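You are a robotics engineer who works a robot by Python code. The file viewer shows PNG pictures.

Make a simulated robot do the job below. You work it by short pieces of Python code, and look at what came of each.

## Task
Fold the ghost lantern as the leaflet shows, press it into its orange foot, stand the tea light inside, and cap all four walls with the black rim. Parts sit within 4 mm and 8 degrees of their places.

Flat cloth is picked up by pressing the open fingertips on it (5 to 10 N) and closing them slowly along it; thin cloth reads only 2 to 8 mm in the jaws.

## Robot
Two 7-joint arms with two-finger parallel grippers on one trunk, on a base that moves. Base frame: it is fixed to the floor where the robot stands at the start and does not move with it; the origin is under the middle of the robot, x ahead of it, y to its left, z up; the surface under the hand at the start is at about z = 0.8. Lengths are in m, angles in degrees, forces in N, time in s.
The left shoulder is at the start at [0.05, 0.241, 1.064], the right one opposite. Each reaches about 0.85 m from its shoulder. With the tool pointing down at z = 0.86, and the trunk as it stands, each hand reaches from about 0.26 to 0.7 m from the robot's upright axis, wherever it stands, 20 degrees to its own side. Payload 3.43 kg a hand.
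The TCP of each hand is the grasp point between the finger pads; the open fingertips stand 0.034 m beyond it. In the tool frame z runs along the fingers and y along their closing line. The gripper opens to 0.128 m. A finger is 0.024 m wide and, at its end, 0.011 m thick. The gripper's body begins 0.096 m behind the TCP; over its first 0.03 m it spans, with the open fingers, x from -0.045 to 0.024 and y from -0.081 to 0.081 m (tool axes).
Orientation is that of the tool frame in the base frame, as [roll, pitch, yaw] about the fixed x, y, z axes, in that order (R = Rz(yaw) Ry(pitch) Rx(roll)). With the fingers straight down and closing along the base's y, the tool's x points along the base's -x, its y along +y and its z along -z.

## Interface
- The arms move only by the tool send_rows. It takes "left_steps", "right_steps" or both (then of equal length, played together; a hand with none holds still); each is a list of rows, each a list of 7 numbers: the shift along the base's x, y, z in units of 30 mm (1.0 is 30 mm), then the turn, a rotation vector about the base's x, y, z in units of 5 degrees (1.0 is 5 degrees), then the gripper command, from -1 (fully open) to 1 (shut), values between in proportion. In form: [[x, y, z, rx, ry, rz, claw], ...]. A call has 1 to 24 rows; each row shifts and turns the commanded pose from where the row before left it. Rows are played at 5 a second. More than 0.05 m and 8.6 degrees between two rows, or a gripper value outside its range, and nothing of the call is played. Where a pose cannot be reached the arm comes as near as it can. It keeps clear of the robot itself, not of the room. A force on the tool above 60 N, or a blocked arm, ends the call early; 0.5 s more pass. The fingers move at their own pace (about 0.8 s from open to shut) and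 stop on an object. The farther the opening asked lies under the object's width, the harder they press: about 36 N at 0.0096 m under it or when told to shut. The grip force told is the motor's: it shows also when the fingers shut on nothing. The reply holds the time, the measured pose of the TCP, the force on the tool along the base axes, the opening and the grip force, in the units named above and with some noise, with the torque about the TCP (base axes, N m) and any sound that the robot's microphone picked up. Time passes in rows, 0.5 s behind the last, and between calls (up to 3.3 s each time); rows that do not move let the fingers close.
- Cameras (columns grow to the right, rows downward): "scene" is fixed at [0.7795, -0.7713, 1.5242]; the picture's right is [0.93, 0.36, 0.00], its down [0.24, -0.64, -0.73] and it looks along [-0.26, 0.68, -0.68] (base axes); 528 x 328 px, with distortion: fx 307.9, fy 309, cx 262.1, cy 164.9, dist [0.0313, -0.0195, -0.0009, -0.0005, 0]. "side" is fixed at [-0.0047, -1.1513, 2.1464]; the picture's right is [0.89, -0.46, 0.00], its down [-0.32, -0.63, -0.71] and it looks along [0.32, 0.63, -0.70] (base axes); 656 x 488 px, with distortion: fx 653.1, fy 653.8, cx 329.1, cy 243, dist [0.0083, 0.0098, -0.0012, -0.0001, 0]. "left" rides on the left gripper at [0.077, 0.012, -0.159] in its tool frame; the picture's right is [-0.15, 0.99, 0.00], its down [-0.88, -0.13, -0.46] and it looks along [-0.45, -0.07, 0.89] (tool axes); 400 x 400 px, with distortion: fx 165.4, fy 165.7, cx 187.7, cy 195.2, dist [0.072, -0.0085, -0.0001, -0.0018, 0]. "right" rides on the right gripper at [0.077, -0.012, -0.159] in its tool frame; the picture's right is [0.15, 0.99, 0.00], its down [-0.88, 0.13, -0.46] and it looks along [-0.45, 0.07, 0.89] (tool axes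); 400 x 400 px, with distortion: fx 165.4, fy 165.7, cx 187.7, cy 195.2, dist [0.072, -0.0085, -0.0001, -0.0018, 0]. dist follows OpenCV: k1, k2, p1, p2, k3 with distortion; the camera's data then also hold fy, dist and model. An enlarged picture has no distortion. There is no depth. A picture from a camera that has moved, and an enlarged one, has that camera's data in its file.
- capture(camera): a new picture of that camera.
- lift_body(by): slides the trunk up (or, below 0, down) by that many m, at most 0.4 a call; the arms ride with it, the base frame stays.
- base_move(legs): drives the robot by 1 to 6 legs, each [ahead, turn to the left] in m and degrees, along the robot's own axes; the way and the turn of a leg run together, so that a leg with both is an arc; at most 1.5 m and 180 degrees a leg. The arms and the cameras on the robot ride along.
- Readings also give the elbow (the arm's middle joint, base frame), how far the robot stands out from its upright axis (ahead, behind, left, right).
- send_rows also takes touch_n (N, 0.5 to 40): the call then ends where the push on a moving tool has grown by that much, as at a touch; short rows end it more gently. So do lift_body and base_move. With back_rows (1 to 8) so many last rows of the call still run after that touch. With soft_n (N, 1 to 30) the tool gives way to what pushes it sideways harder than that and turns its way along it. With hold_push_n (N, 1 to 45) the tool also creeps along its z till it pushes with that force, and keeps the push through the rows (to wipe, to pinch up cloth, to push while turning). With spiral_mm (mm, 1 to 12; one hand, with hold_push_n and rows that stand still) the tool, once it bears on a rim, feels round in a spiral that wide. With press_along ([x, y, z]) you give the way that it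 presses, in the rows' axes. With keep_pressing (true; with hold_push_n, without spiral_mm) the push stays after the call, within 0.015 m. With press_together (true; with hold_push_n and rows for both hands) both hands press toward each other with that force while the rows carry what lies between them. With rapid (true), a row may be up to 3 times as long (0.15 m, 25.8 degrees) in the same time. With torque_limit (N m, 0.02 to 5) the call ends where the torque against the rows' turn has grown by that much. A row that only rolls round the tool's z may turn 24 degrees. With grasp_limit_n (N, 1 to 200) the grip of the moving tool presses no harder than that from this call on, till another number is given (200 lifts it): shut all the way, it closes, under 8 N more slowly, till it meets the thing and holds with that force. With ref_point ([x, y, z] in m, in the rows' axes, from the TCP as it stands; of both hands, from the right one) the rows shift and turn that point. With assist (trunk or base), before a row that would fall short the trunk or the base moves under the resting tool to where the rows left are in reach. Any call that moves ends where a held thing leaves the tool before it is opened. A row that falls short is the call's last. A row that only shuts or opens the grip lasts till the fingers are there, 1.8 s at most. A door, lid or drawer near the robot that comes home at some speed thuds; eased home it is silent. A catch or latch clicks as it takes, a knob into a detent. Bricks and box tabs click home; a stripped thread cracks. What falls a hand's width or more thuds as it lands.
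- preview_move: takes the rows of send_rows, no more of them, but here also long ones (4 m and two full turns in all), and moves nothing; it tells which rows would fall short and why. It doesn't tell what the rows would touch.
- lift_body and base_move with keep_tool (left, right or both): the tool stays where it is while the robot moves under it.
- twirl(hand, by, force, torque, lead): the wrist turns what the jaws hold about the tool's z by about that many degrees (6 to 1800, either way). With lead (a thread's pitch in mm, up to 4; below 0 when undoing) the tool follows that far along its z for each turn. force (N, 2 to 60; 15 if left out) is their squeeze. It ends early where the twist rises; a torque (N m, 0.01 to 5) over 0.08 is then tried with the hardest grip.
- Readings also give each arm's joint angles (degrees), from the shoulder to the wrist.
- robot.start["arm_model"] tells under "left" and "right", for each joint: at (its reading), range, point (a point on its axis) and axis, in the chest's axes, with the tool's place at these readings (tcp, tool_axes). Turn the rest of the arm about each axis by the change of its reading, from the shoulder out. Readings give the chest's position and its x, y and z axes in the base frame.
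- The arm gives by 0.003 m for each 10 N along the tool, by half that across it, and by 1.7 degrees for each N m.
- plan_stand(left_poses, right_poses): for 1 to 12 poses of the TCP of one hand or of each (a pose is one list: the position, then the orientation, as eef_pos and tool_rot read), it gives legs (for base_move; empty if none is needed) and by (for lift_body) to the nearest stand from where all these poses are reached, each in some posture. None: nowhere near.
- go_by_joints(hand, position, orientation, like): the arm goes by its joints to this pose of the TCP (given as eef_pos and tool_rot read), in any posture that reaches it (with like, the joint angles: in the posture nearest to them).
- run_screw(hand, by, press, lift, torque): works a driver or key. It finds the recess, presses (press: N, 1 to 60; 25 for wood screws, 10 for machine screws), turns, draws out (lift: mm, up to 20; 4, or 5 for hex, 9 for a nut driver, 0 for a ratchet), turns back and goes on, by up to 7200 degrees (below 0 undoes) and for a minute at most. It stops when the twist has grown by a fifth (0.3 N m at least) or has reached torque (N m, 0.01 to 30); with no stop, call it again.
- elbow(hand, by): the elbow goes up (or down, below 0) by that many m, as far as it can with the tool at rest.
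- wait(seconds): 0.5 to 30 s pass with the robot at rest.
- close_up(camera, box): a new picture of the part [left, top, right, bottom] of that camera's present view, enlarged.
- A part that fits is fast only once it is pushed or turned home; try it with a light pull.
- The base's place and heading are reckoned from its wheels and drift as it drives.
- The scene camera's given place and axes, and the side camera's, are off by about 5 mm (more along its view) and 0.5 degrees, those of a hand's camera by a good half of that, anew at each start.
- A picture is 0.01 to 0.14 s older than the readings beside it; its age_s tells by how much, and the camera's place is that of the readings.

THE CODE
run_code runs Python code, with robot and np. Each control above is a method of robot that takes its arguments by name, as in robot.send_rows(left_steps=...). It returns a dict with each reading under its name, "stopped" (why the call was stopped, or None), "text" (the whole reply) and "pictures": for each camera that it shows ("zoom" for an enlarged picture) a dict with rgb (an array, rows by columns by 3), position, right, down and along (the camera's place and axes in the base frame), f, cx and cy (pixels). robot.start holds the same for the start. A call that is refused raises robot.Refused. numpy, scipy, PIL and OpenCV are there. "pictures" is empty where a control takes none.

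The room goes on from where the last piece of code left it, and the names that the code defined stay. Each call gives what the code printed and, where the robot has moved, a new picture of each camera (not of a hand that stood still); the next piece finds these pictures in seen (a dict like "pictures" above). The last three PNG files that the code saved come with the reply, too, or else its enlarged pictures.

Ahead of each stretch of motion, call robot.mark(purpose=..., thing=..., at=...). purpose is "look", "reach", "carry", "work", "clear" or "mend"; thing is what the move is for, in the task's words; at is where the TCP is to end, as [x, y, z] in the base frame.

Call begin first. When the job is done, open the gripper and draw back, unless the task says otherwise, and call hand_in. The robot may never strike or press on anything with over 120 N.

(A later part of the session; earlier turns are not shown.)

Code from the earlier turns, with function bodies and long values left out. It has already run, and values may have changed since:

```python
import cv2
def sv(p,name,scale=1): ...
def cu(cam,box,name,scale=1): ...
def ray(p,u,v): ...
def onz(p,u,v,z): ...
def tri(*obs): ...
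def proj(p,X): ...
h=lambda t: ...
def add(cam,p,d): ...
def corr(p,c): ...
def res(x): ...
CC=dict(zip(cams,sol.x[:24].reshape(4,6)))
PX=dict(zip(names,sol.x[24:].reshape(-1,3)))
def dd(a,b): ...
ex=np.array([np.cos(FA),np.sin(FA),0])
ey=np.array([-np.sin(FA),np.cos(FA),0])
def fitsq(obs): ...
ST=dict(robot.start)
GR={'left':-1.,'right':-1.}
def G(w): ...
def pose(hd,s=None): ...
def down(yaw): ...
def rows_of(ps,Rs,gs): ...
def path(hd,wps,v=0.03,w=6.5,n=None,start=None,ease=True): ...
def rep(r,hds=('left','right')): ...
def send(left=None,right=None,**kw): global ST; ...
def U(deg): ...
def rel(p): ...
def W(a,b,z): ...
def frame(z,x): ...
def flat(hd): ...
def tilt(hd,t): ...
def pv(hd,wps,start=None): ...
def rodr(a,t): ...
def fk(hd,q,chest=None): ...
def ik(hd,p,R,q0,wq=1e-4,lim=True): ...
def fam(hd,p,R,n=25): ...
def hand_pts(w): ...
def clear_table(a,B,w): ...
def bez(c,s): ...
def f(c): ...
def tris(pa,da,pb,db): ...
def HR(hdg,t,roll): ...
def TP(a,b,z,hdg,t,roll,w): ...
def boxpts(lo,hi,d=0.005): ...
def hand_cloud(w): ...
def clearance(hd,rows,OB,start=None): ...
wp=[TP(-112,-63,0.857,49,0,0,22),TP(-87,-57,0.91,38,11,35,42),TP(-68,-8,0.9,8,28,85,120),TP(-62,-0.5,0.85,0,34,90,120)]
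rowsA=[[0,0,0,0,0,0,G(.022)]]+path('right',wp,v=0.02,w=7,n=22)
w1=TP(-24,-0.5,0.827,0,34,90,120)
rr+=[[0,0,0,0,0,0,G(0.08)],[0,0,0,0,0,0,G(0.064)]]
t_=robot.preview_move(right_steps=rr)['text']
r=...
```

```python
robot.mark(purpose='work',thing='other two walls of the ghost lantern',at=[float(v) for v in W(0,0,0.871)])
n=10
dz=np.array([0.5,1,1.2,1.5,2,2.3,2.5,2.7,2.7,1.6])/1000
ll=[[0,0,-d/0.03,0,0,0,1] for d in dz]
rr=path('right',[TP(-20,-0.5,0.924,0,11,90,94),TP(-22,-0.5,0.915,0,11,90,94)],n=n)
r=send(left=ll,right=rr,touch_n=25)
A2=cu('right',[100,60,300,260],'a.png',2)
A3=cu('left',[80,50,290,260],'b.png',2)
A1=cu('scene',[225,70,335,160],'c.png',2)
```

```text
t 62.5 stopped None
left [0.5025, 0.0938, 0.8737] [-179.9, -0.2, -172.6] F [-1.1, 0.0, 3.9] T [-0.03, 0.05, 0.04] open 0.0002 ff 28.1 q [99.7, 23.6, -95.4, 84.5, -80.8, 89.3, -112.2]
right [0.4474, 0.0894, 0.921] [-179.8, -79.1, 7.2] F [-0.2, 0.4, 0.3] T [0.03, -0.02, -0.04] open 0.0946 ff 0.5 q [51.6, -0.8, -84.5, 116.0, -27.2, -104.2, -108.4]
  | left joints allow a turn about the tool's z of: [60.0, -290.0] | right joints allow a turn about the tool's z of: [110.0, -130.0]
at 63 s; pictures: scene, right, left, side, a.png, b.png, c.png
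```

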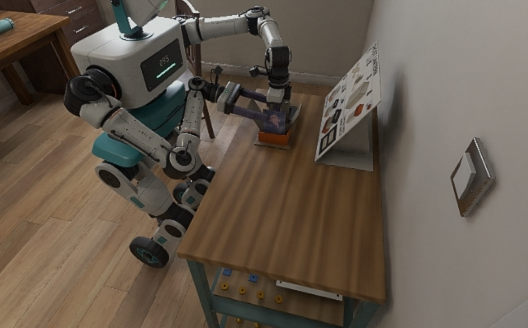

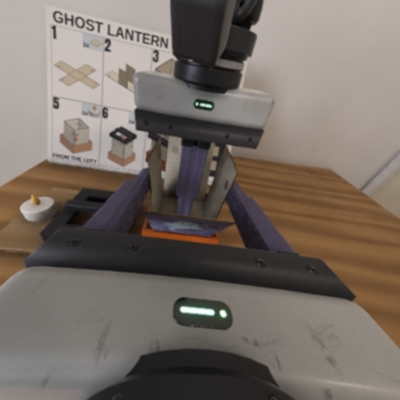

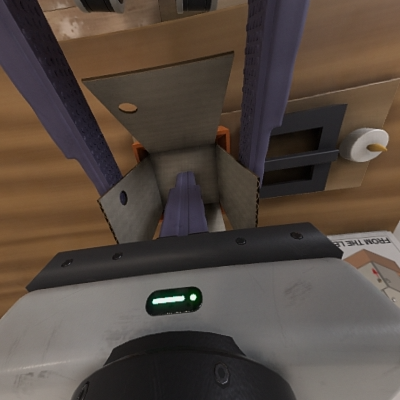

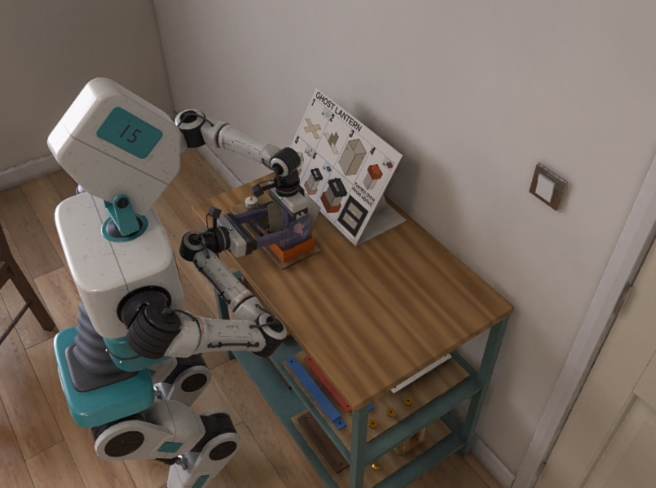

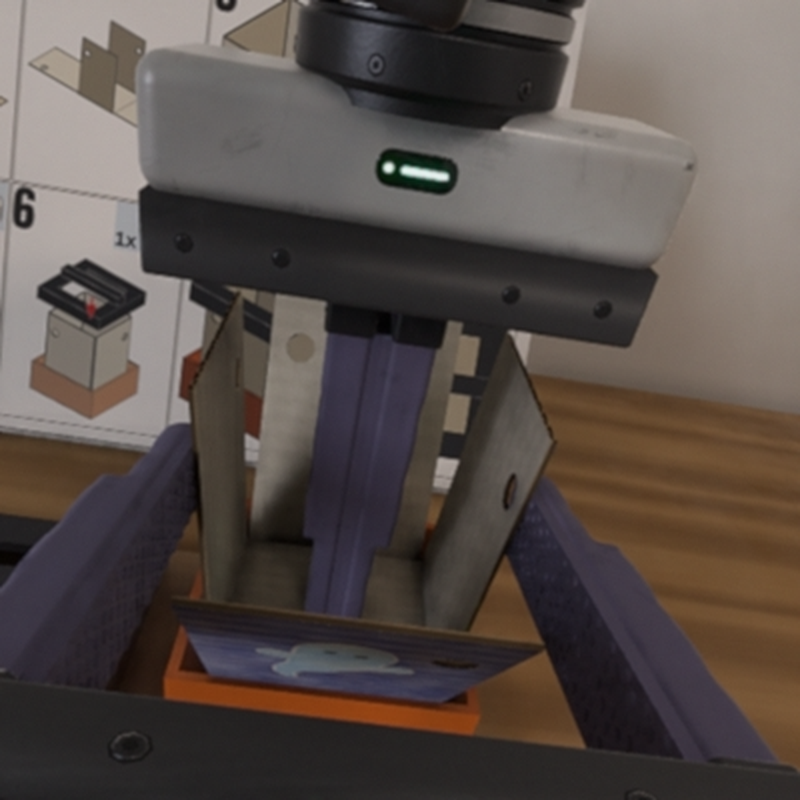

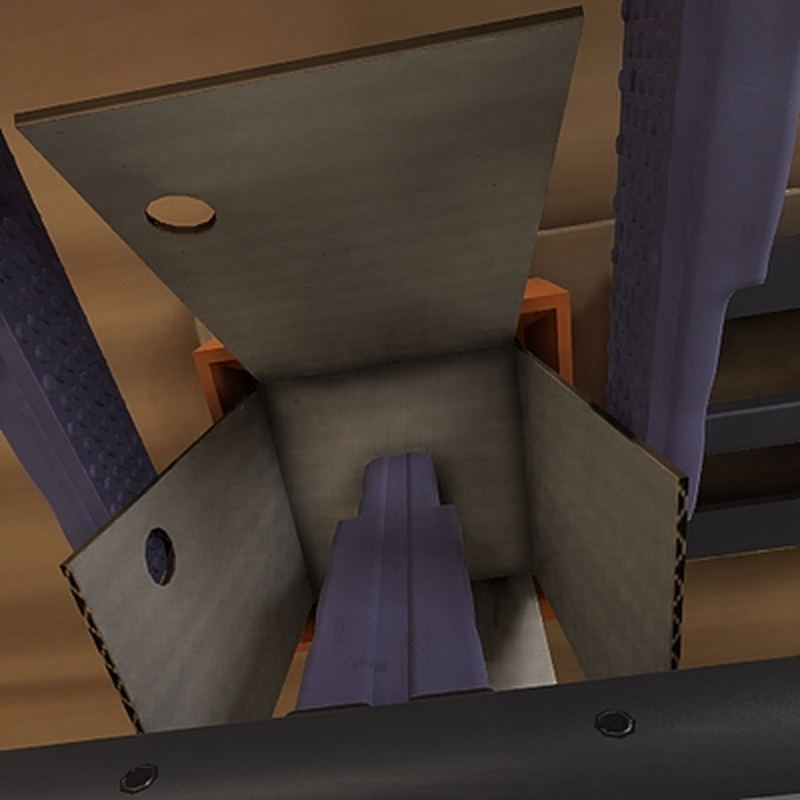

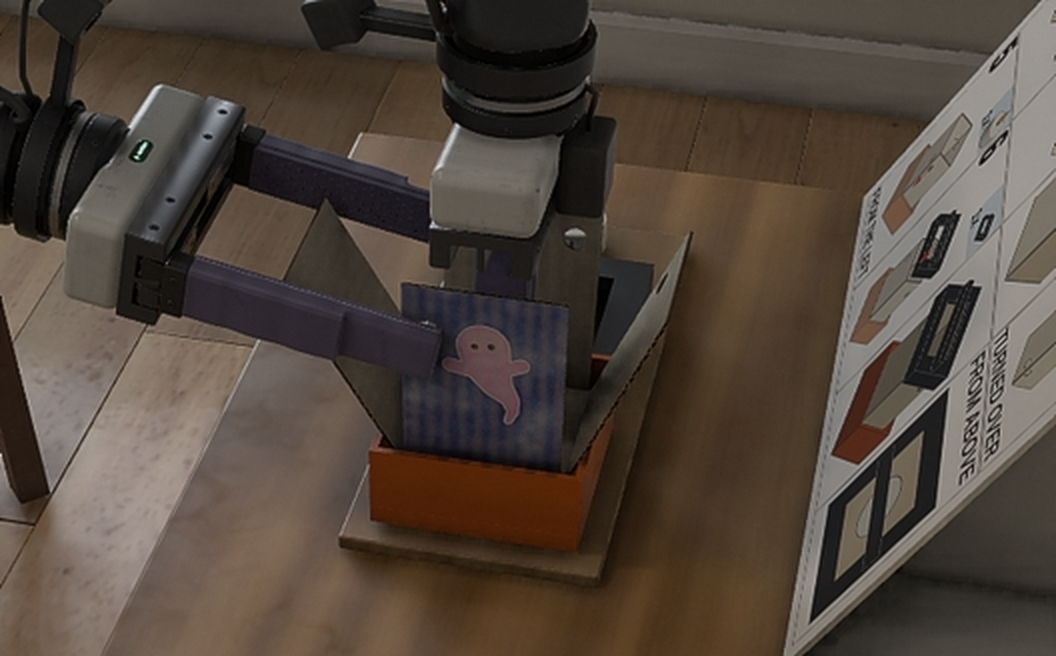

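```python
robot.mark(purpose='work',thing='other two walls of the ghost lantern',at=[float(v) for v in W(0,0,0.860)])
dz=np.array([1.5,2.5,2.5,2.5,2.5,1.5])/1000
ll=[[0,0,-d/0.03,0,0,0,1] for d in dz]
rr=[[0,0,-d/0.03,0,0,0,GR['right']] for d in dz]
r=send(left=ll,right=rr,touch_n=15)
A2=cu('right',[100,60,300,260],'a.png',2)
A3=cu('left',[80,50,290,260],'b.png',2)
A1=cu('scene',[225,70,335,160],'c.png',2)
```

```text
t 64.2 stopped None
left [0.5006, 0.094, 0.8602] [-179.9, -0.1, -172.6] F [-0.3, 1.2, 3.8] T [0.05, 0.05, 0.0] open 0.0002 ff 28.2 q [98.4, 23.8, -96.1, 85.2, -82.0, 87.9, -111.8]
right [0.4474, 0.0897, 0.9093] [179.9, -79.1, 7.3] F [-0.8, -0.3, 0.2] T [0.01, -0.03, -0.01] open 0.094 ff 0.2 q [50.6, -0.3, -85.9, 115.0, -28.3, -103.2, -106.9]
  | left joints allow a turn about the tool's z of: [60.0, -290.0] | right joints allow a turn about the tool's z of: [110.0, -130.0]
at 64 s; pictures: scene, right, left, side, a.png, b.png, c.png
```

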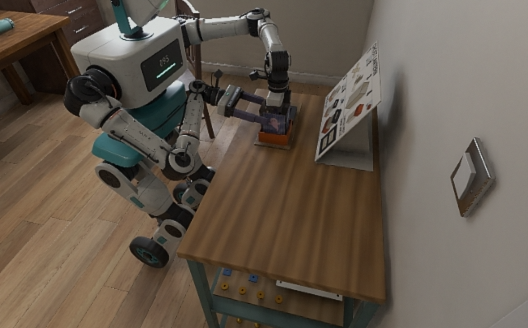

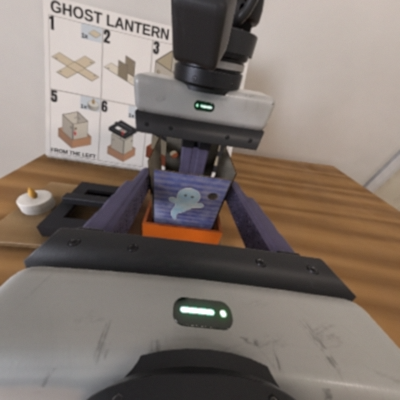

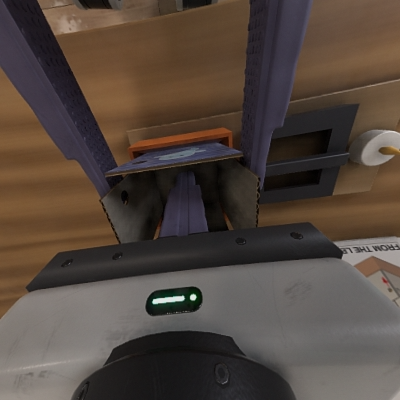

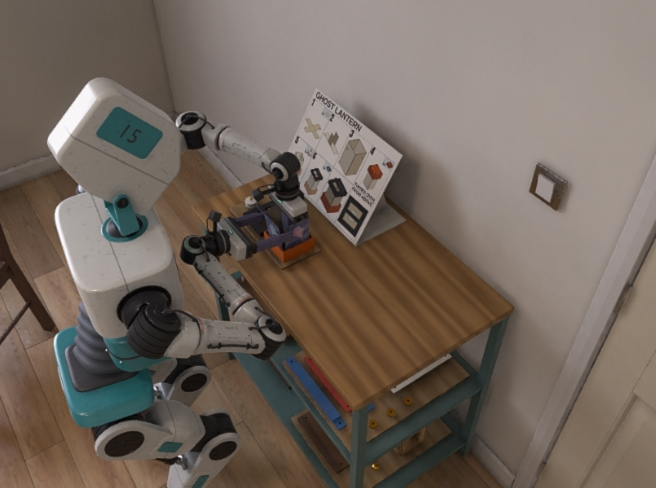

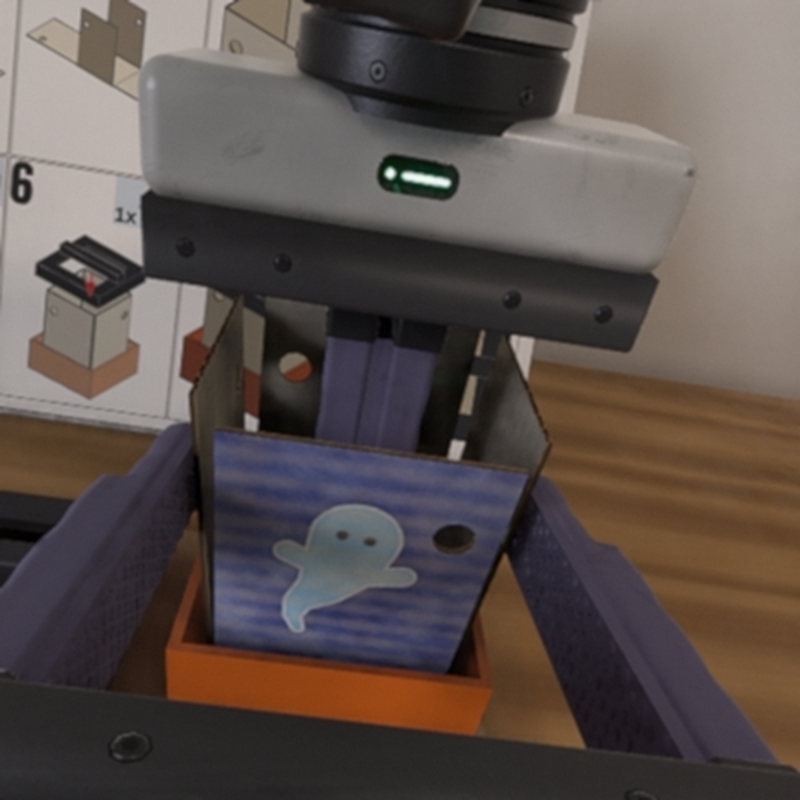

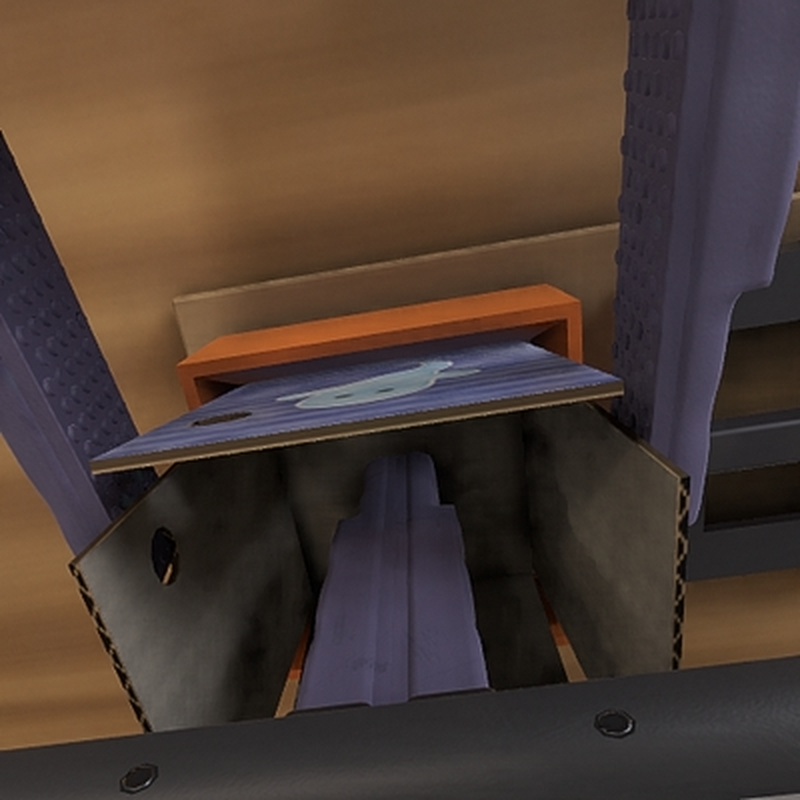

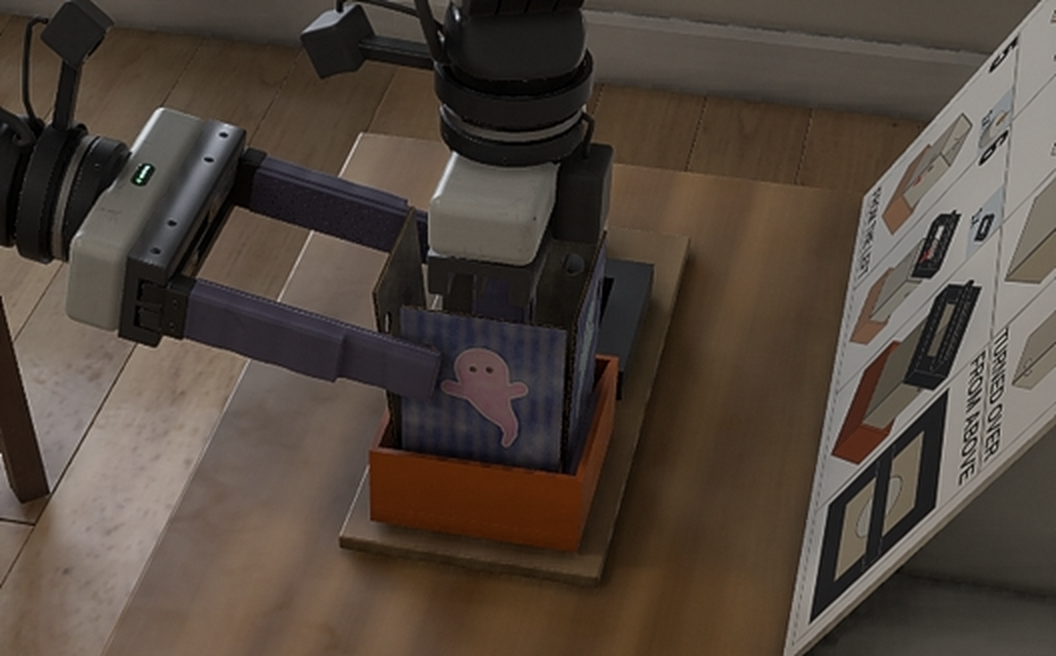

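```python
robot.mark(purpose='work',thing='ghost lantern into its orange foot',at=[float(v) for v in W(0,0,0.852)])
r=send(left=[[0,0,-0.0015/0.03,0,0,0,1]]*12,touch_n=28)
A2=cu('right',[100,60,300,260],'a.png',2)
A3=cu('left',[80,50,290,260],'b.png',2)
A1=cu('scene',[225,70,335,160],'c.png',2)
```

```text
t 66.8 stopped None
left [0.5006, 0.0955, 0.8553] [-179.8, 0.3, -172.6] F [-4.2, 3.4, 28.2] T [0.12, 0.18, -0.02] open 0.0002 ff 27.9 q [97.7, 23.8, -96.3, 85.3, -82.8, 87.3, -111.7]
  | left joints allow a turn about the tool's z of: [60.0, -300.0]
at 67 s; pictures: scene, left, side, a.png, b.png, c.png
```

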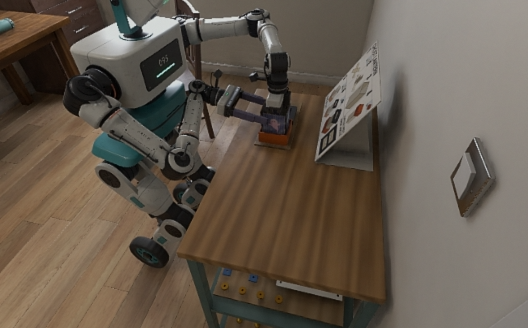

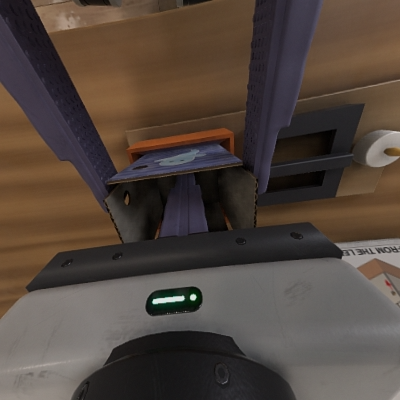

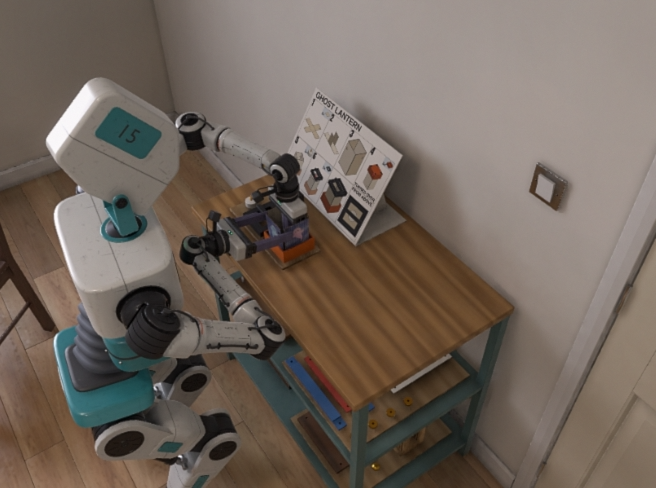

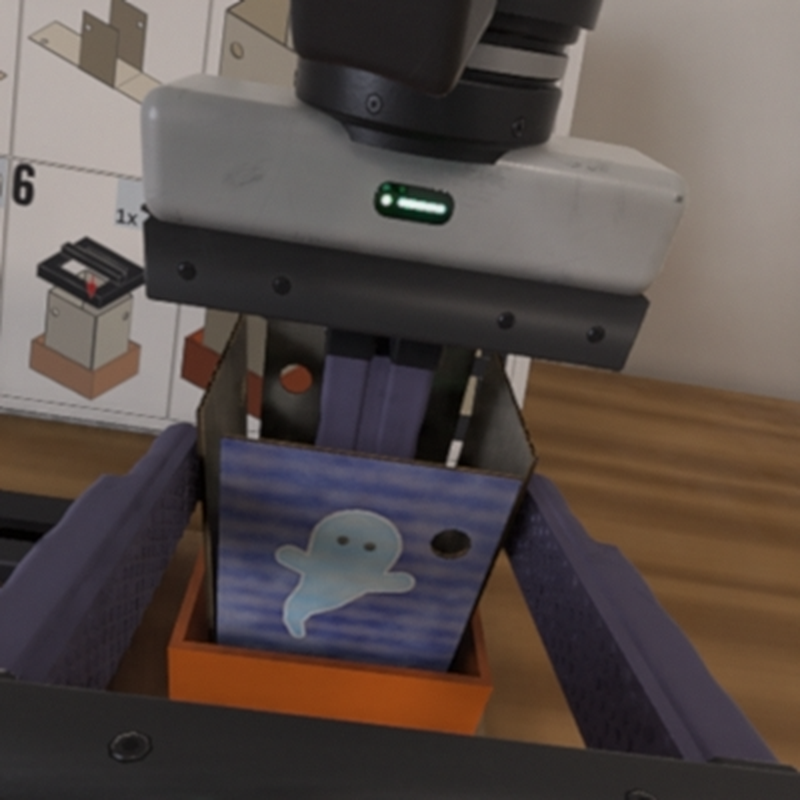

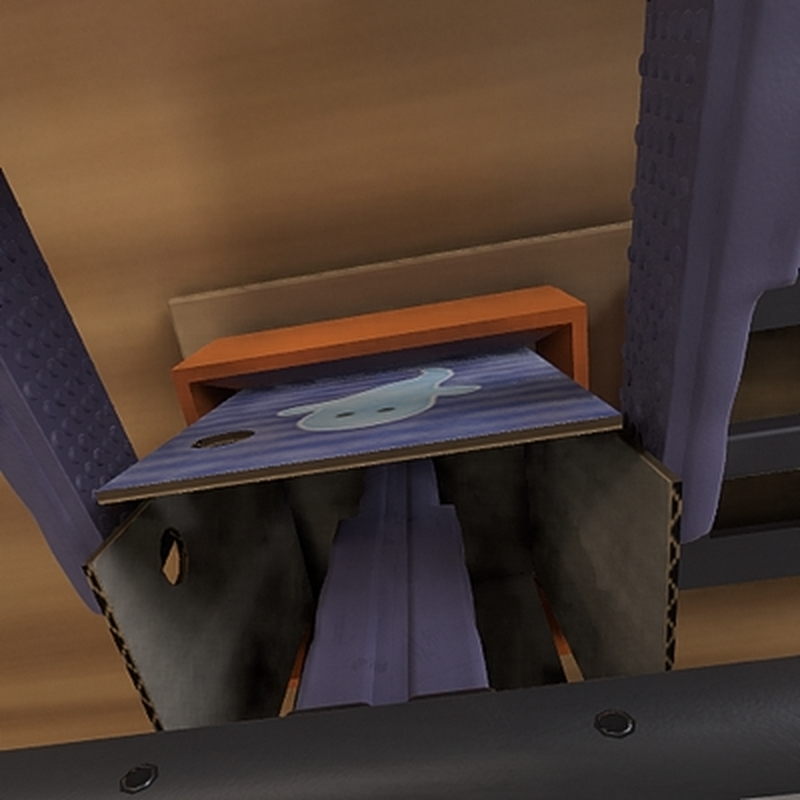

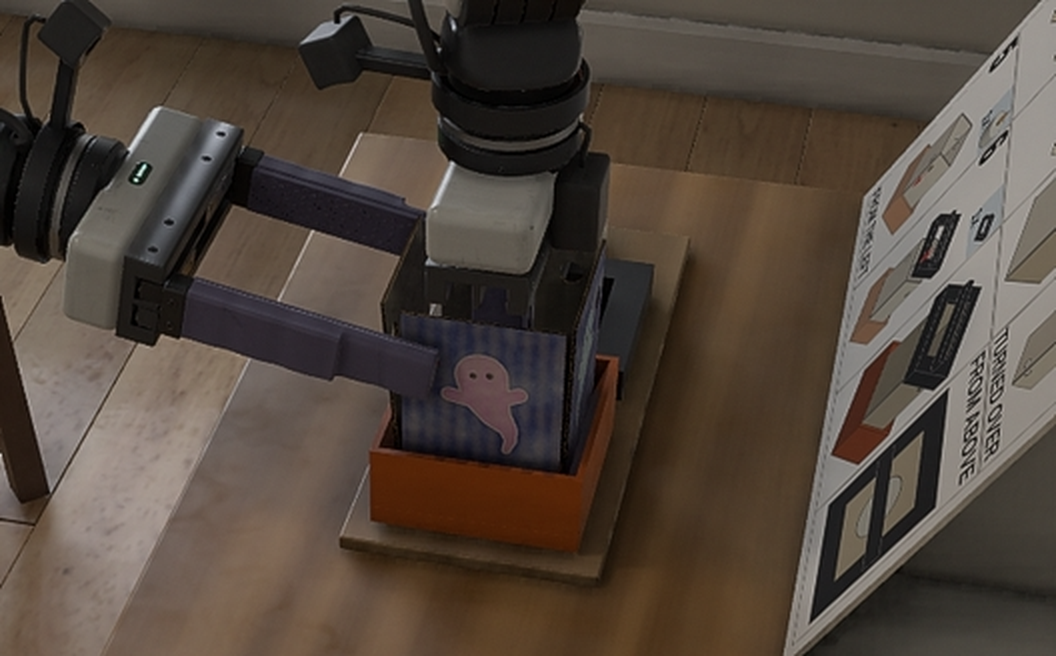

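```python
Bf=cu('scene',[252,95,300,150],'a.png',2)
r=send(left=[[-0.0002/0.03,0.0002/0.03,-0.0015/0.03,0,0,0,1]]*4,touch_n=18)
Af=cu('scene',[252,95,300,150],'b.png',2)
g1=cv2.cvtColor(Bf['rgb'],cv2.COLOR_RGB2GRAY).astype(np.float32);g2=cv2.cvtColor(Af['rgb'],cv2.COLOR_RGB2GRAY).astype(np.float32)
u,v=proj(corr(Af,CC['scene']),W(0.005,-0.045,0.885))[0].astype(int)
print(u,v,cv2.phaseCorrelate(g1[v-40:v+40,u-40:u+40].copy(),g2[v-40:v+40,u-40:u+40].copy(),cv2.createHanningWindow((80,80),cv2.CV_32F)),np.diff(proj(corr(Af,CC['scene']),[W(0.005,-0.045,0.885),W(0.005,-0.045,0.884)]),axis=0))
```

```text
t 67.8 stopped None
left [0.5006, 0.0953, 0.8552] [-179.7, 0.5, -172.6] F [-2.1, 3.9, 36.7] T [0.13, 0.22, -0.03] open 0.0002 ff 28.1 q [97.6, 24.0, -96.2, 85.5, -83.0, 87.1, -111.6]
  | left joints allow a turn about the tool's z of: [60.0, -300.0]
256 177 ((0.18946024781747894, -0.06782248916848488), 0.8954963274300098) [[-0.0508  1.409 ]]
at 68 s; pictures: scene, side, a.png, b.png
```

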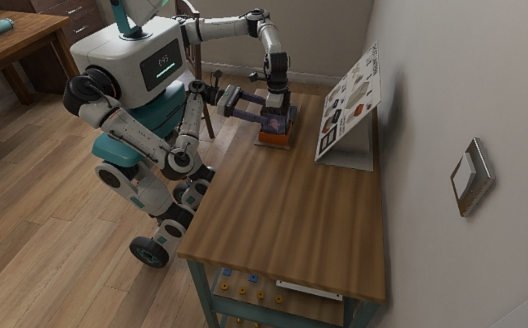

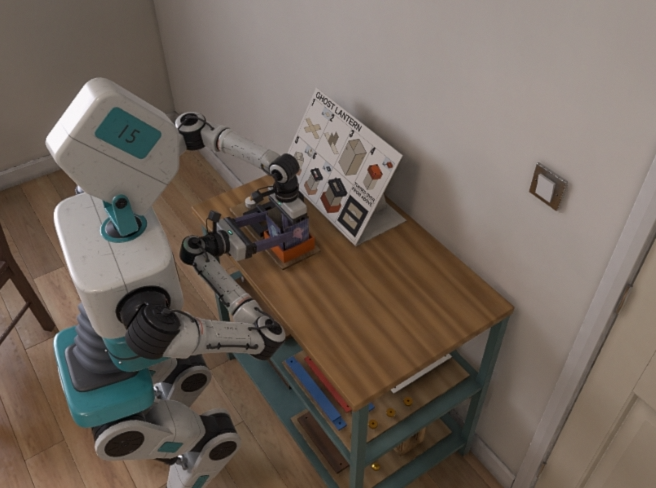

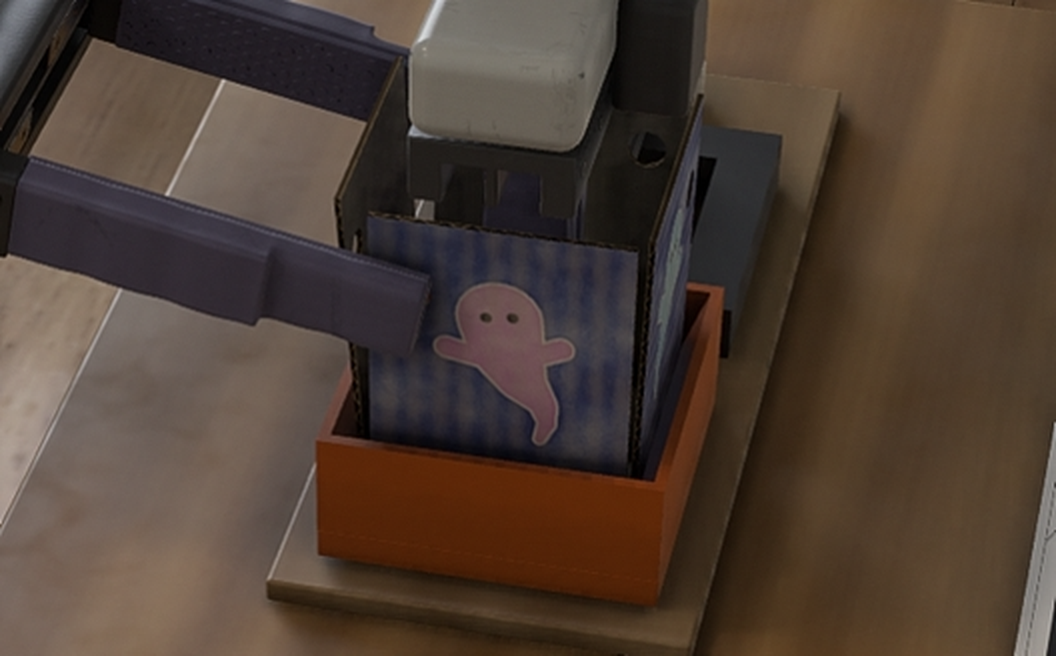

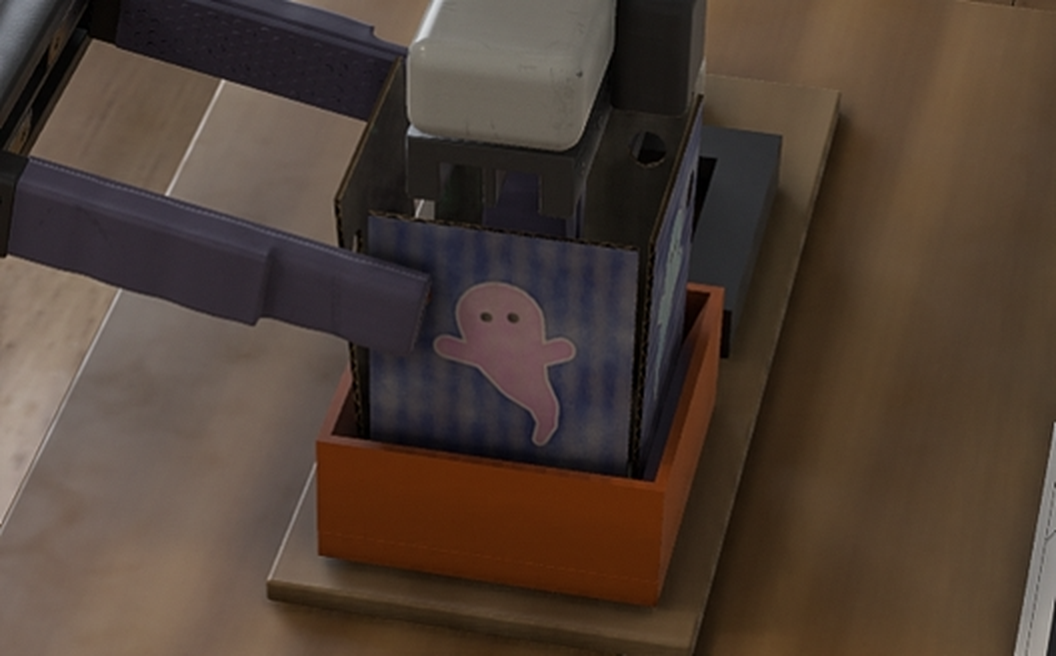

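```python
TL=rel(PX['tip']);print(TL)
p,R=pose('left')
tg=W(TL[0]-0.001,TL[1]-0.001,0.905)
robot.mark(purpose='reach',thing='tea light',at=[float(tg[0]),float(tg[1]),0.845])
ll=path('left',[(p+[0,0,0.10],down(187.4),G(0.004)),(p+0.004*ey+[0,0,0.145],down(200),G(0.01)),(W(0,0.09,1.002),down(240),G(0.04)),(W(TL[0]-0.001,TL[1]-0.015,0.95),down(275),G(0.058)),(tg+[0,0,0.012],down(277.4),G(0.058))],start=(p,down(187.4),1),v=0.025,w=7.5)
print(len(ll),(np.linalg.norm(np.array(ll)[:,3:6],axis=1)*5).max())
OB2={'wallL':([-.05,.04,.82],[.05,.05,.931]),'wallR':([-.05,-.05,.82],[.05,-.04,.931]),'wallN':([-.05,-.05,.82],[-.04,.05,.931]),'wallF':([.04,-.05,.82],[.05,.05,.931]),'rim':([-.052,.078,.8],[.052,.182,.842]),'tea':([-.019,.201,.8],[.019,.239,.846])}
clearance('left',ll,OB2,start=(p-[0,0,0.021],down(187.4)))
t_=robot.preview_move(left_steps=ll)['text'];print(t_)
```

```text
[-0.0002  0.2204  0.8406]
20 7.2687944054673554
('body', 'wallL') {0: 3, 1: 17}
('body', 'wallR') {0: 3, 1: 17}
('body', 'wallN') {0: 14}
('body', 'wallF') {0: 3, 1: 17}
('fing', 'wallL') {6: 20, 7: 16, 8: 15, 9: 16, 10: 16, 11: 16}
('fing', 'tea') {19: 18}
every row is in reach
at 68 s; pictures: scene, side
```

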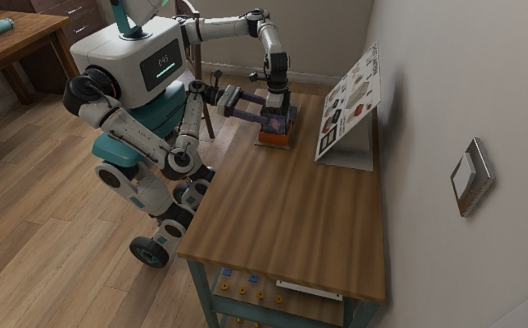

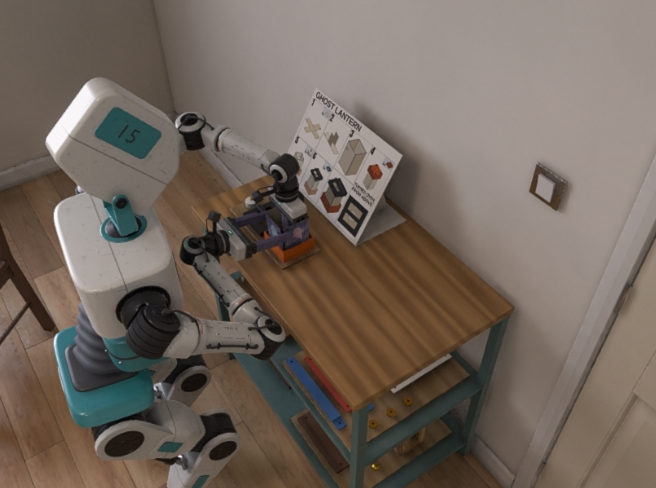

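```python
r=send(left=ll);print(rel(r['left_eef_pos']))
A1=cu('left',[130,120,250,240],'a.png',2)
A2=cu('scene',[250,88,308,150],'b.png',2)
A3=cu('side',[228,178,328,272],'c.png',2)
```

```text
t 72.4 stopped None
left [0.4745, 0.3134, 0.8969] [-179.8, -0.1, -82.6] F [0.5, 0.3, -0.6] T [0.05, -0.01, 0.01] open 0.0591 ff 0.0 q [107.4, 56.7, -101.2, 96.9, -80.3, 92.1, -43.3]
  | left joints allow a turn about the tool's z of: [130.0, -220.0]
[-0.0001  0.22    0.8969]
at 72 s; pictures: scene, left, side, a.png, b.png, c.png
```

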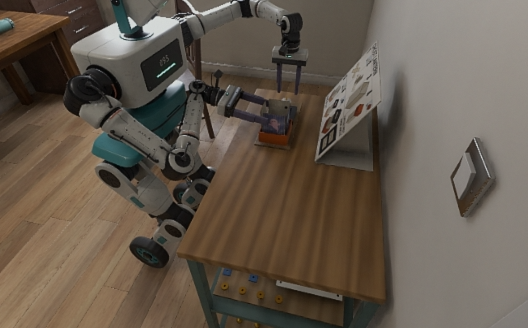

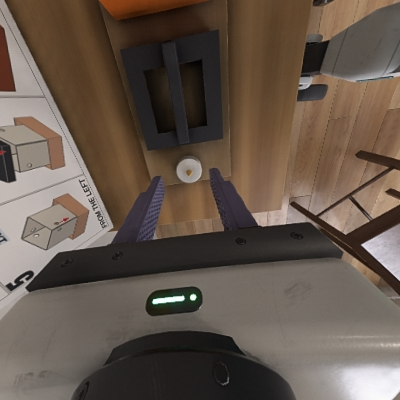

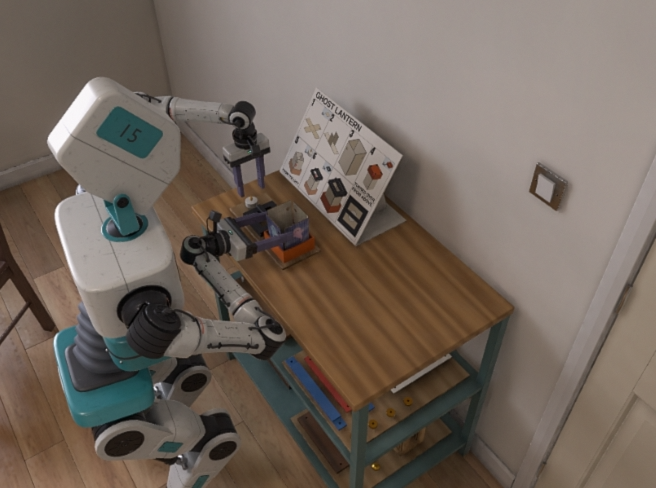

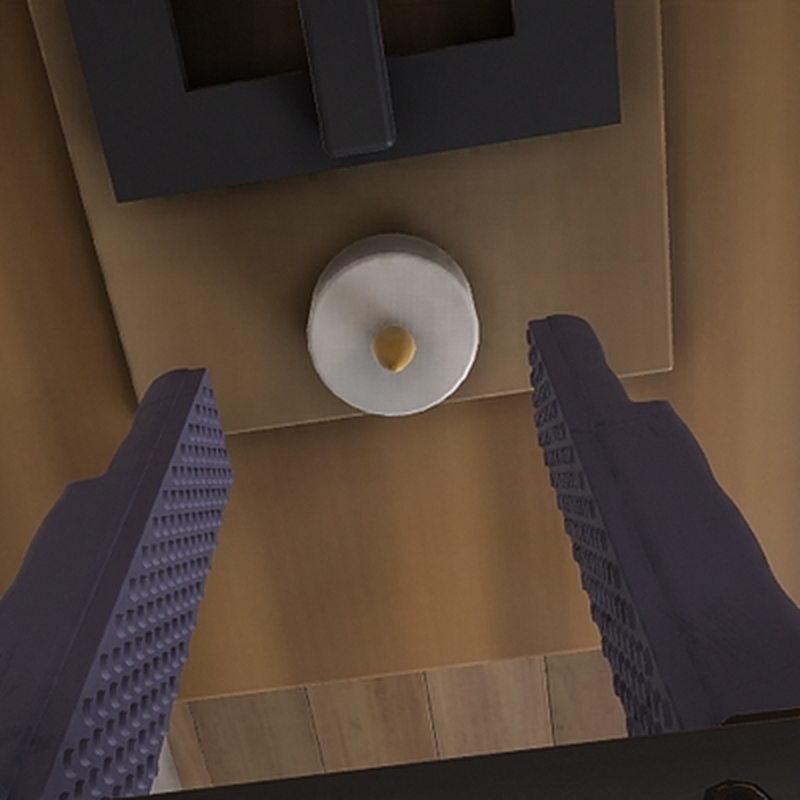

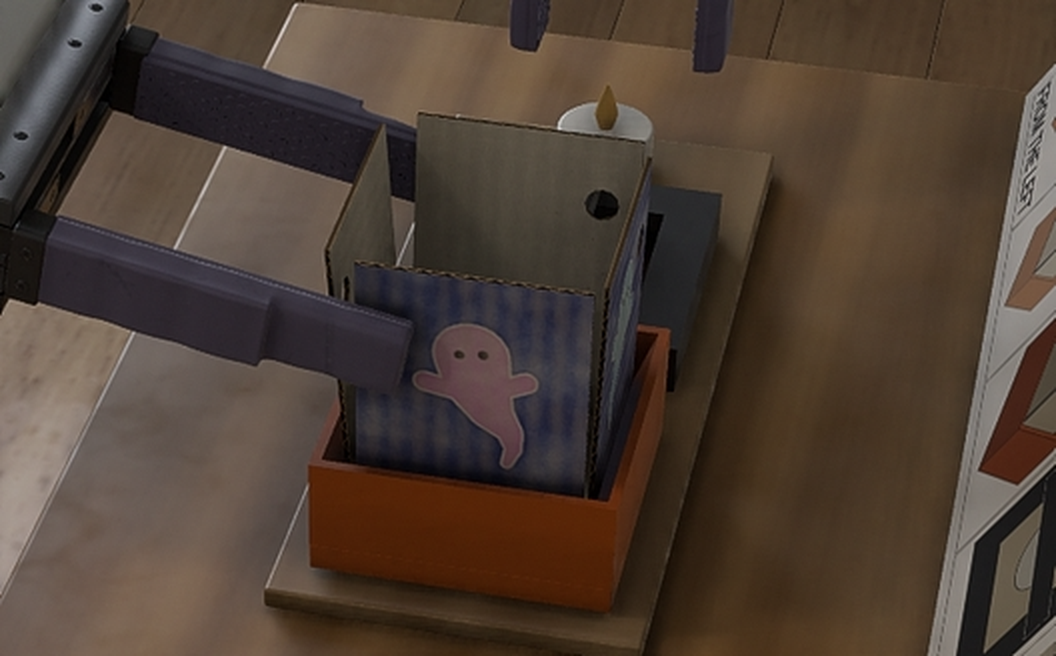

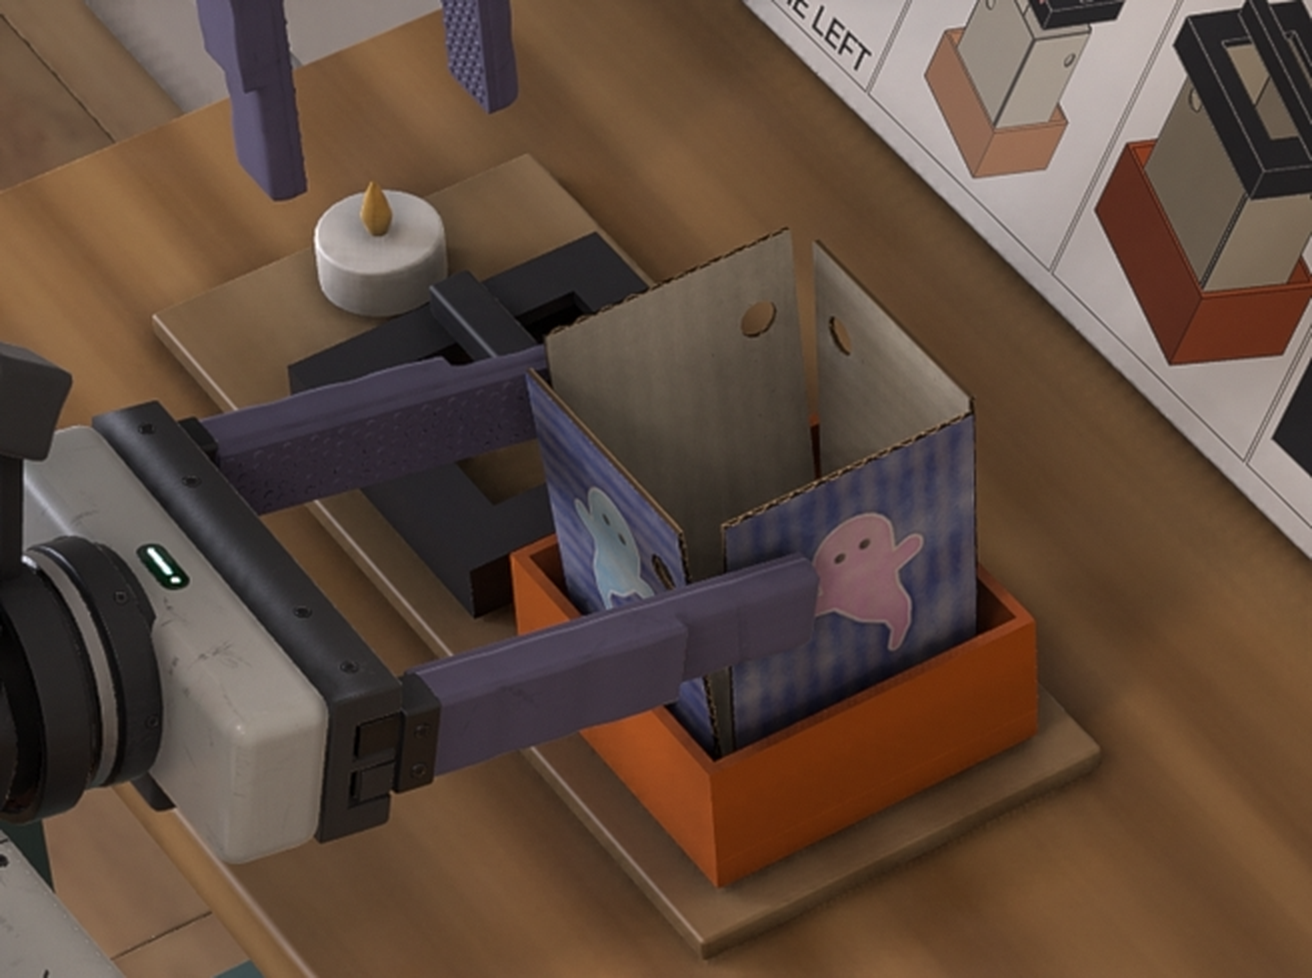

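```python
def intool(hd,pic,uv,zt,s=None):
    p,R=pose(hd,s);o,d=ray(pic,*h(uv));o=R.inv().apply(o-p);d=R.inv().apply(d);return o+d*(zt-o[2])/d[2]
for uv in [(205,368),(233,480),(528,322),(532,440)]: print('finger',intool('left',A1,uv,0.034))
for uv in [(392,333),(307,333),(479,331),(392,250),(392,415)]: print('tea',intool('left',A1,uv,0.8969-0.826))
print('tip',intool('left',A1,(395,372),0.8969-0.845))
for uv in [(118,202),(622,122),(187,91),(513,36)]: print('rim',intool('left',A1,uv,0.8969-0.826),rel(onz(A1,*h(uv),0.826)))
o=tris(corr(A2,CC['scene']),dict(A1=(324,248),A2=(382,125),B1=(419,112),B2=(645,140),C2=(607,294),D1=(594,296),D2=(355,265),fFR=(614,513),fNR=(308,463),tip=(608,84)),corr(A3,CC['side']),dict(A1=(679,534),A2=(527,373),B1=(545,336),B2=(789,228),C2=(974,398),D1=(971,411),D2=(724,528),fFR=(1037,621),fNR=(713,771),tip=(372,180)))
A4=cu('left',[105,15,240,165],'a.png',2)
```

```text
finger [ 0.0114 -0.0302  0.034 ]
finger [-0.0118 -0.0299  0.034 ]
finger [0.0113 0.0291 0.034 ]
finger [-0.0119  0.0277  0.034 ]
tea [0.0006 0.003  0.0709]
tea [ 0.0033 -0.0151  0.0709]
tea [-0.0017  0.0215  0.0709]
tea [0.0184 0.0056 0.0709]
tea [-0.0183  0.0002  0.0709]
tip [-0.0012  0.0033  0.0519]
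rim [ 0.0364 -0.0481  0.0709] [0.0484 0.1834 0.826 ]
rim [0.0368 0.0542 0.0709] [-0.054  0.183  0.826]
rim [ 0.0552 -0.0293  0.0709] [0.0295 0.1646 0.826 ]
rim [0.0556 0.0345 0.0709] [-0.0343  0.1642  0.826 ]
A1 [-0.049  -0.0408  0.9282] 0.0002
A2 [-0.0485  0.0377  0.9258] 0.0002
B1 [-0.0377  0.0463  0.9272] 0.0002
B2 [0.0393 0.046  0.9278] 0.0004
C2 [ 0.0429 -0.0401  0.9263] 0.0008
D1 [ 0.0393 -0.0443  0.9273] 0.0003
D2 [-0.0377 -0.0446  0.9266] 0.0003
fFR [ 0.0519 -0.0544  0.8509] 0.0003
fNR [-0.0513 -0.054   0.8521] 0.0003
tip [-0.0001  0.2207  0.8406] 0.0001
at 72 s; pictures: a.png
```

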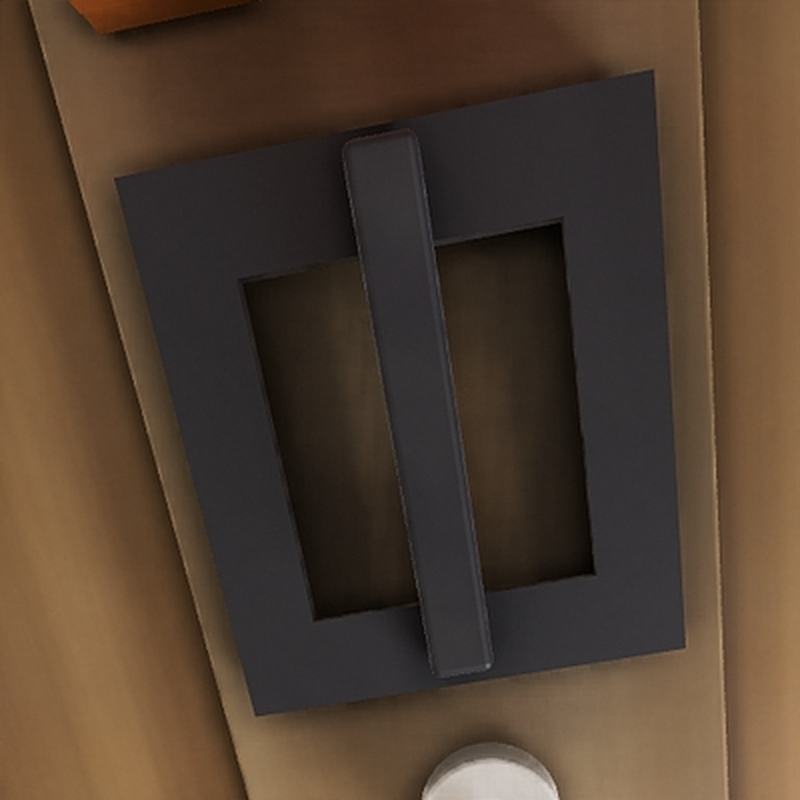

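```python
ST4=ST
rimc=[onz(A4,*h(uv),0.8255) for uv in [(115,178),(654,70),(686,648),(254,716)]];print([rel(x) for x in rimc]);RC=np.mean(rimc,0);print('rim centre',rel(RC))
p,R=pose('left');tg=p-0.0036*ex-0.0004*ey;tg[2]=0.8445
ll=path('left',[(tg+[0,0,0.025],down(277.4),G(0.054)),(tg,down(277.4),G(0.05))],v=0.014)+[[0,0,0,0,0,0,1]]
r=send(left=ll,grasp_limit_n=14);print(rel(r['left_eef_pos']))
if 0.034<r['left_opening']<0.04 and not r['stopped']:
    p,R=pose('left');pTea=p.copy()
    robot.mark(purpose='carry',thing='tea light',at=[float(v) for v in W(-0.003,0,0.859)])
    ll=path('left',[(p+[0,0,0.05],down(277.4),1),(W(-0.003,0.13,0.975),down(277.4),1),(W(-0.003,0.06,0.995),down(277.4),1),(W(-0.003,0.0,0.985),down(277.4),1)],v=0.025)
    r=send(left=ll);print(rel(r['left_eef_pos']))
A1=cu('left',[110,100,270,250],'a.png',2.5)
A2=cu('scene',[250,78,308,150],'b.png',2)
```

```text
[array([0.0491, 0.081 , 0.8255]), array([-0.0536,  0.0809,  0.8255]), array([-0.0539,  0.1833,  0.8255]), array([0.049 , 0.1836, 0.8255])]
rim centre [-0.0023  0.1322  0.8255]
t 75.3 stopped None
left [0.4706, 0.3119, 0.8446] [179.7, 0.0, -82.6] F [0.0, -0.3, 0.4] T [-0.02, 0.01, -0.02] open 0.0365 ff 13.1 q [103.7, 57.1, -105.1, 98.7, -83.0, 85.6, -42.3]
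  | left joints allow a turn about the tool's z of: [130.0, -210.0]
[-0.0041  0.219   0.8446]
t 78.8 stopped None
left [0.5007, 0.0943, 0.9834] [-179.7, 0.0, -82.7] F [-0.1, 0.4, 0.5] T [0.0, 0.01, 0.03] open 0.0365 ff 13.2 q [113.5, 21.2, -96.5, 78.5, -69.2, 96.3, -25.4]
  | left joints allow a turn about the tool's z of: [150.0, -220.0]
[-0.0023 -0.0007  0.9834]
at 79 s; pictures: scene, left, side, a.png, b.png
```

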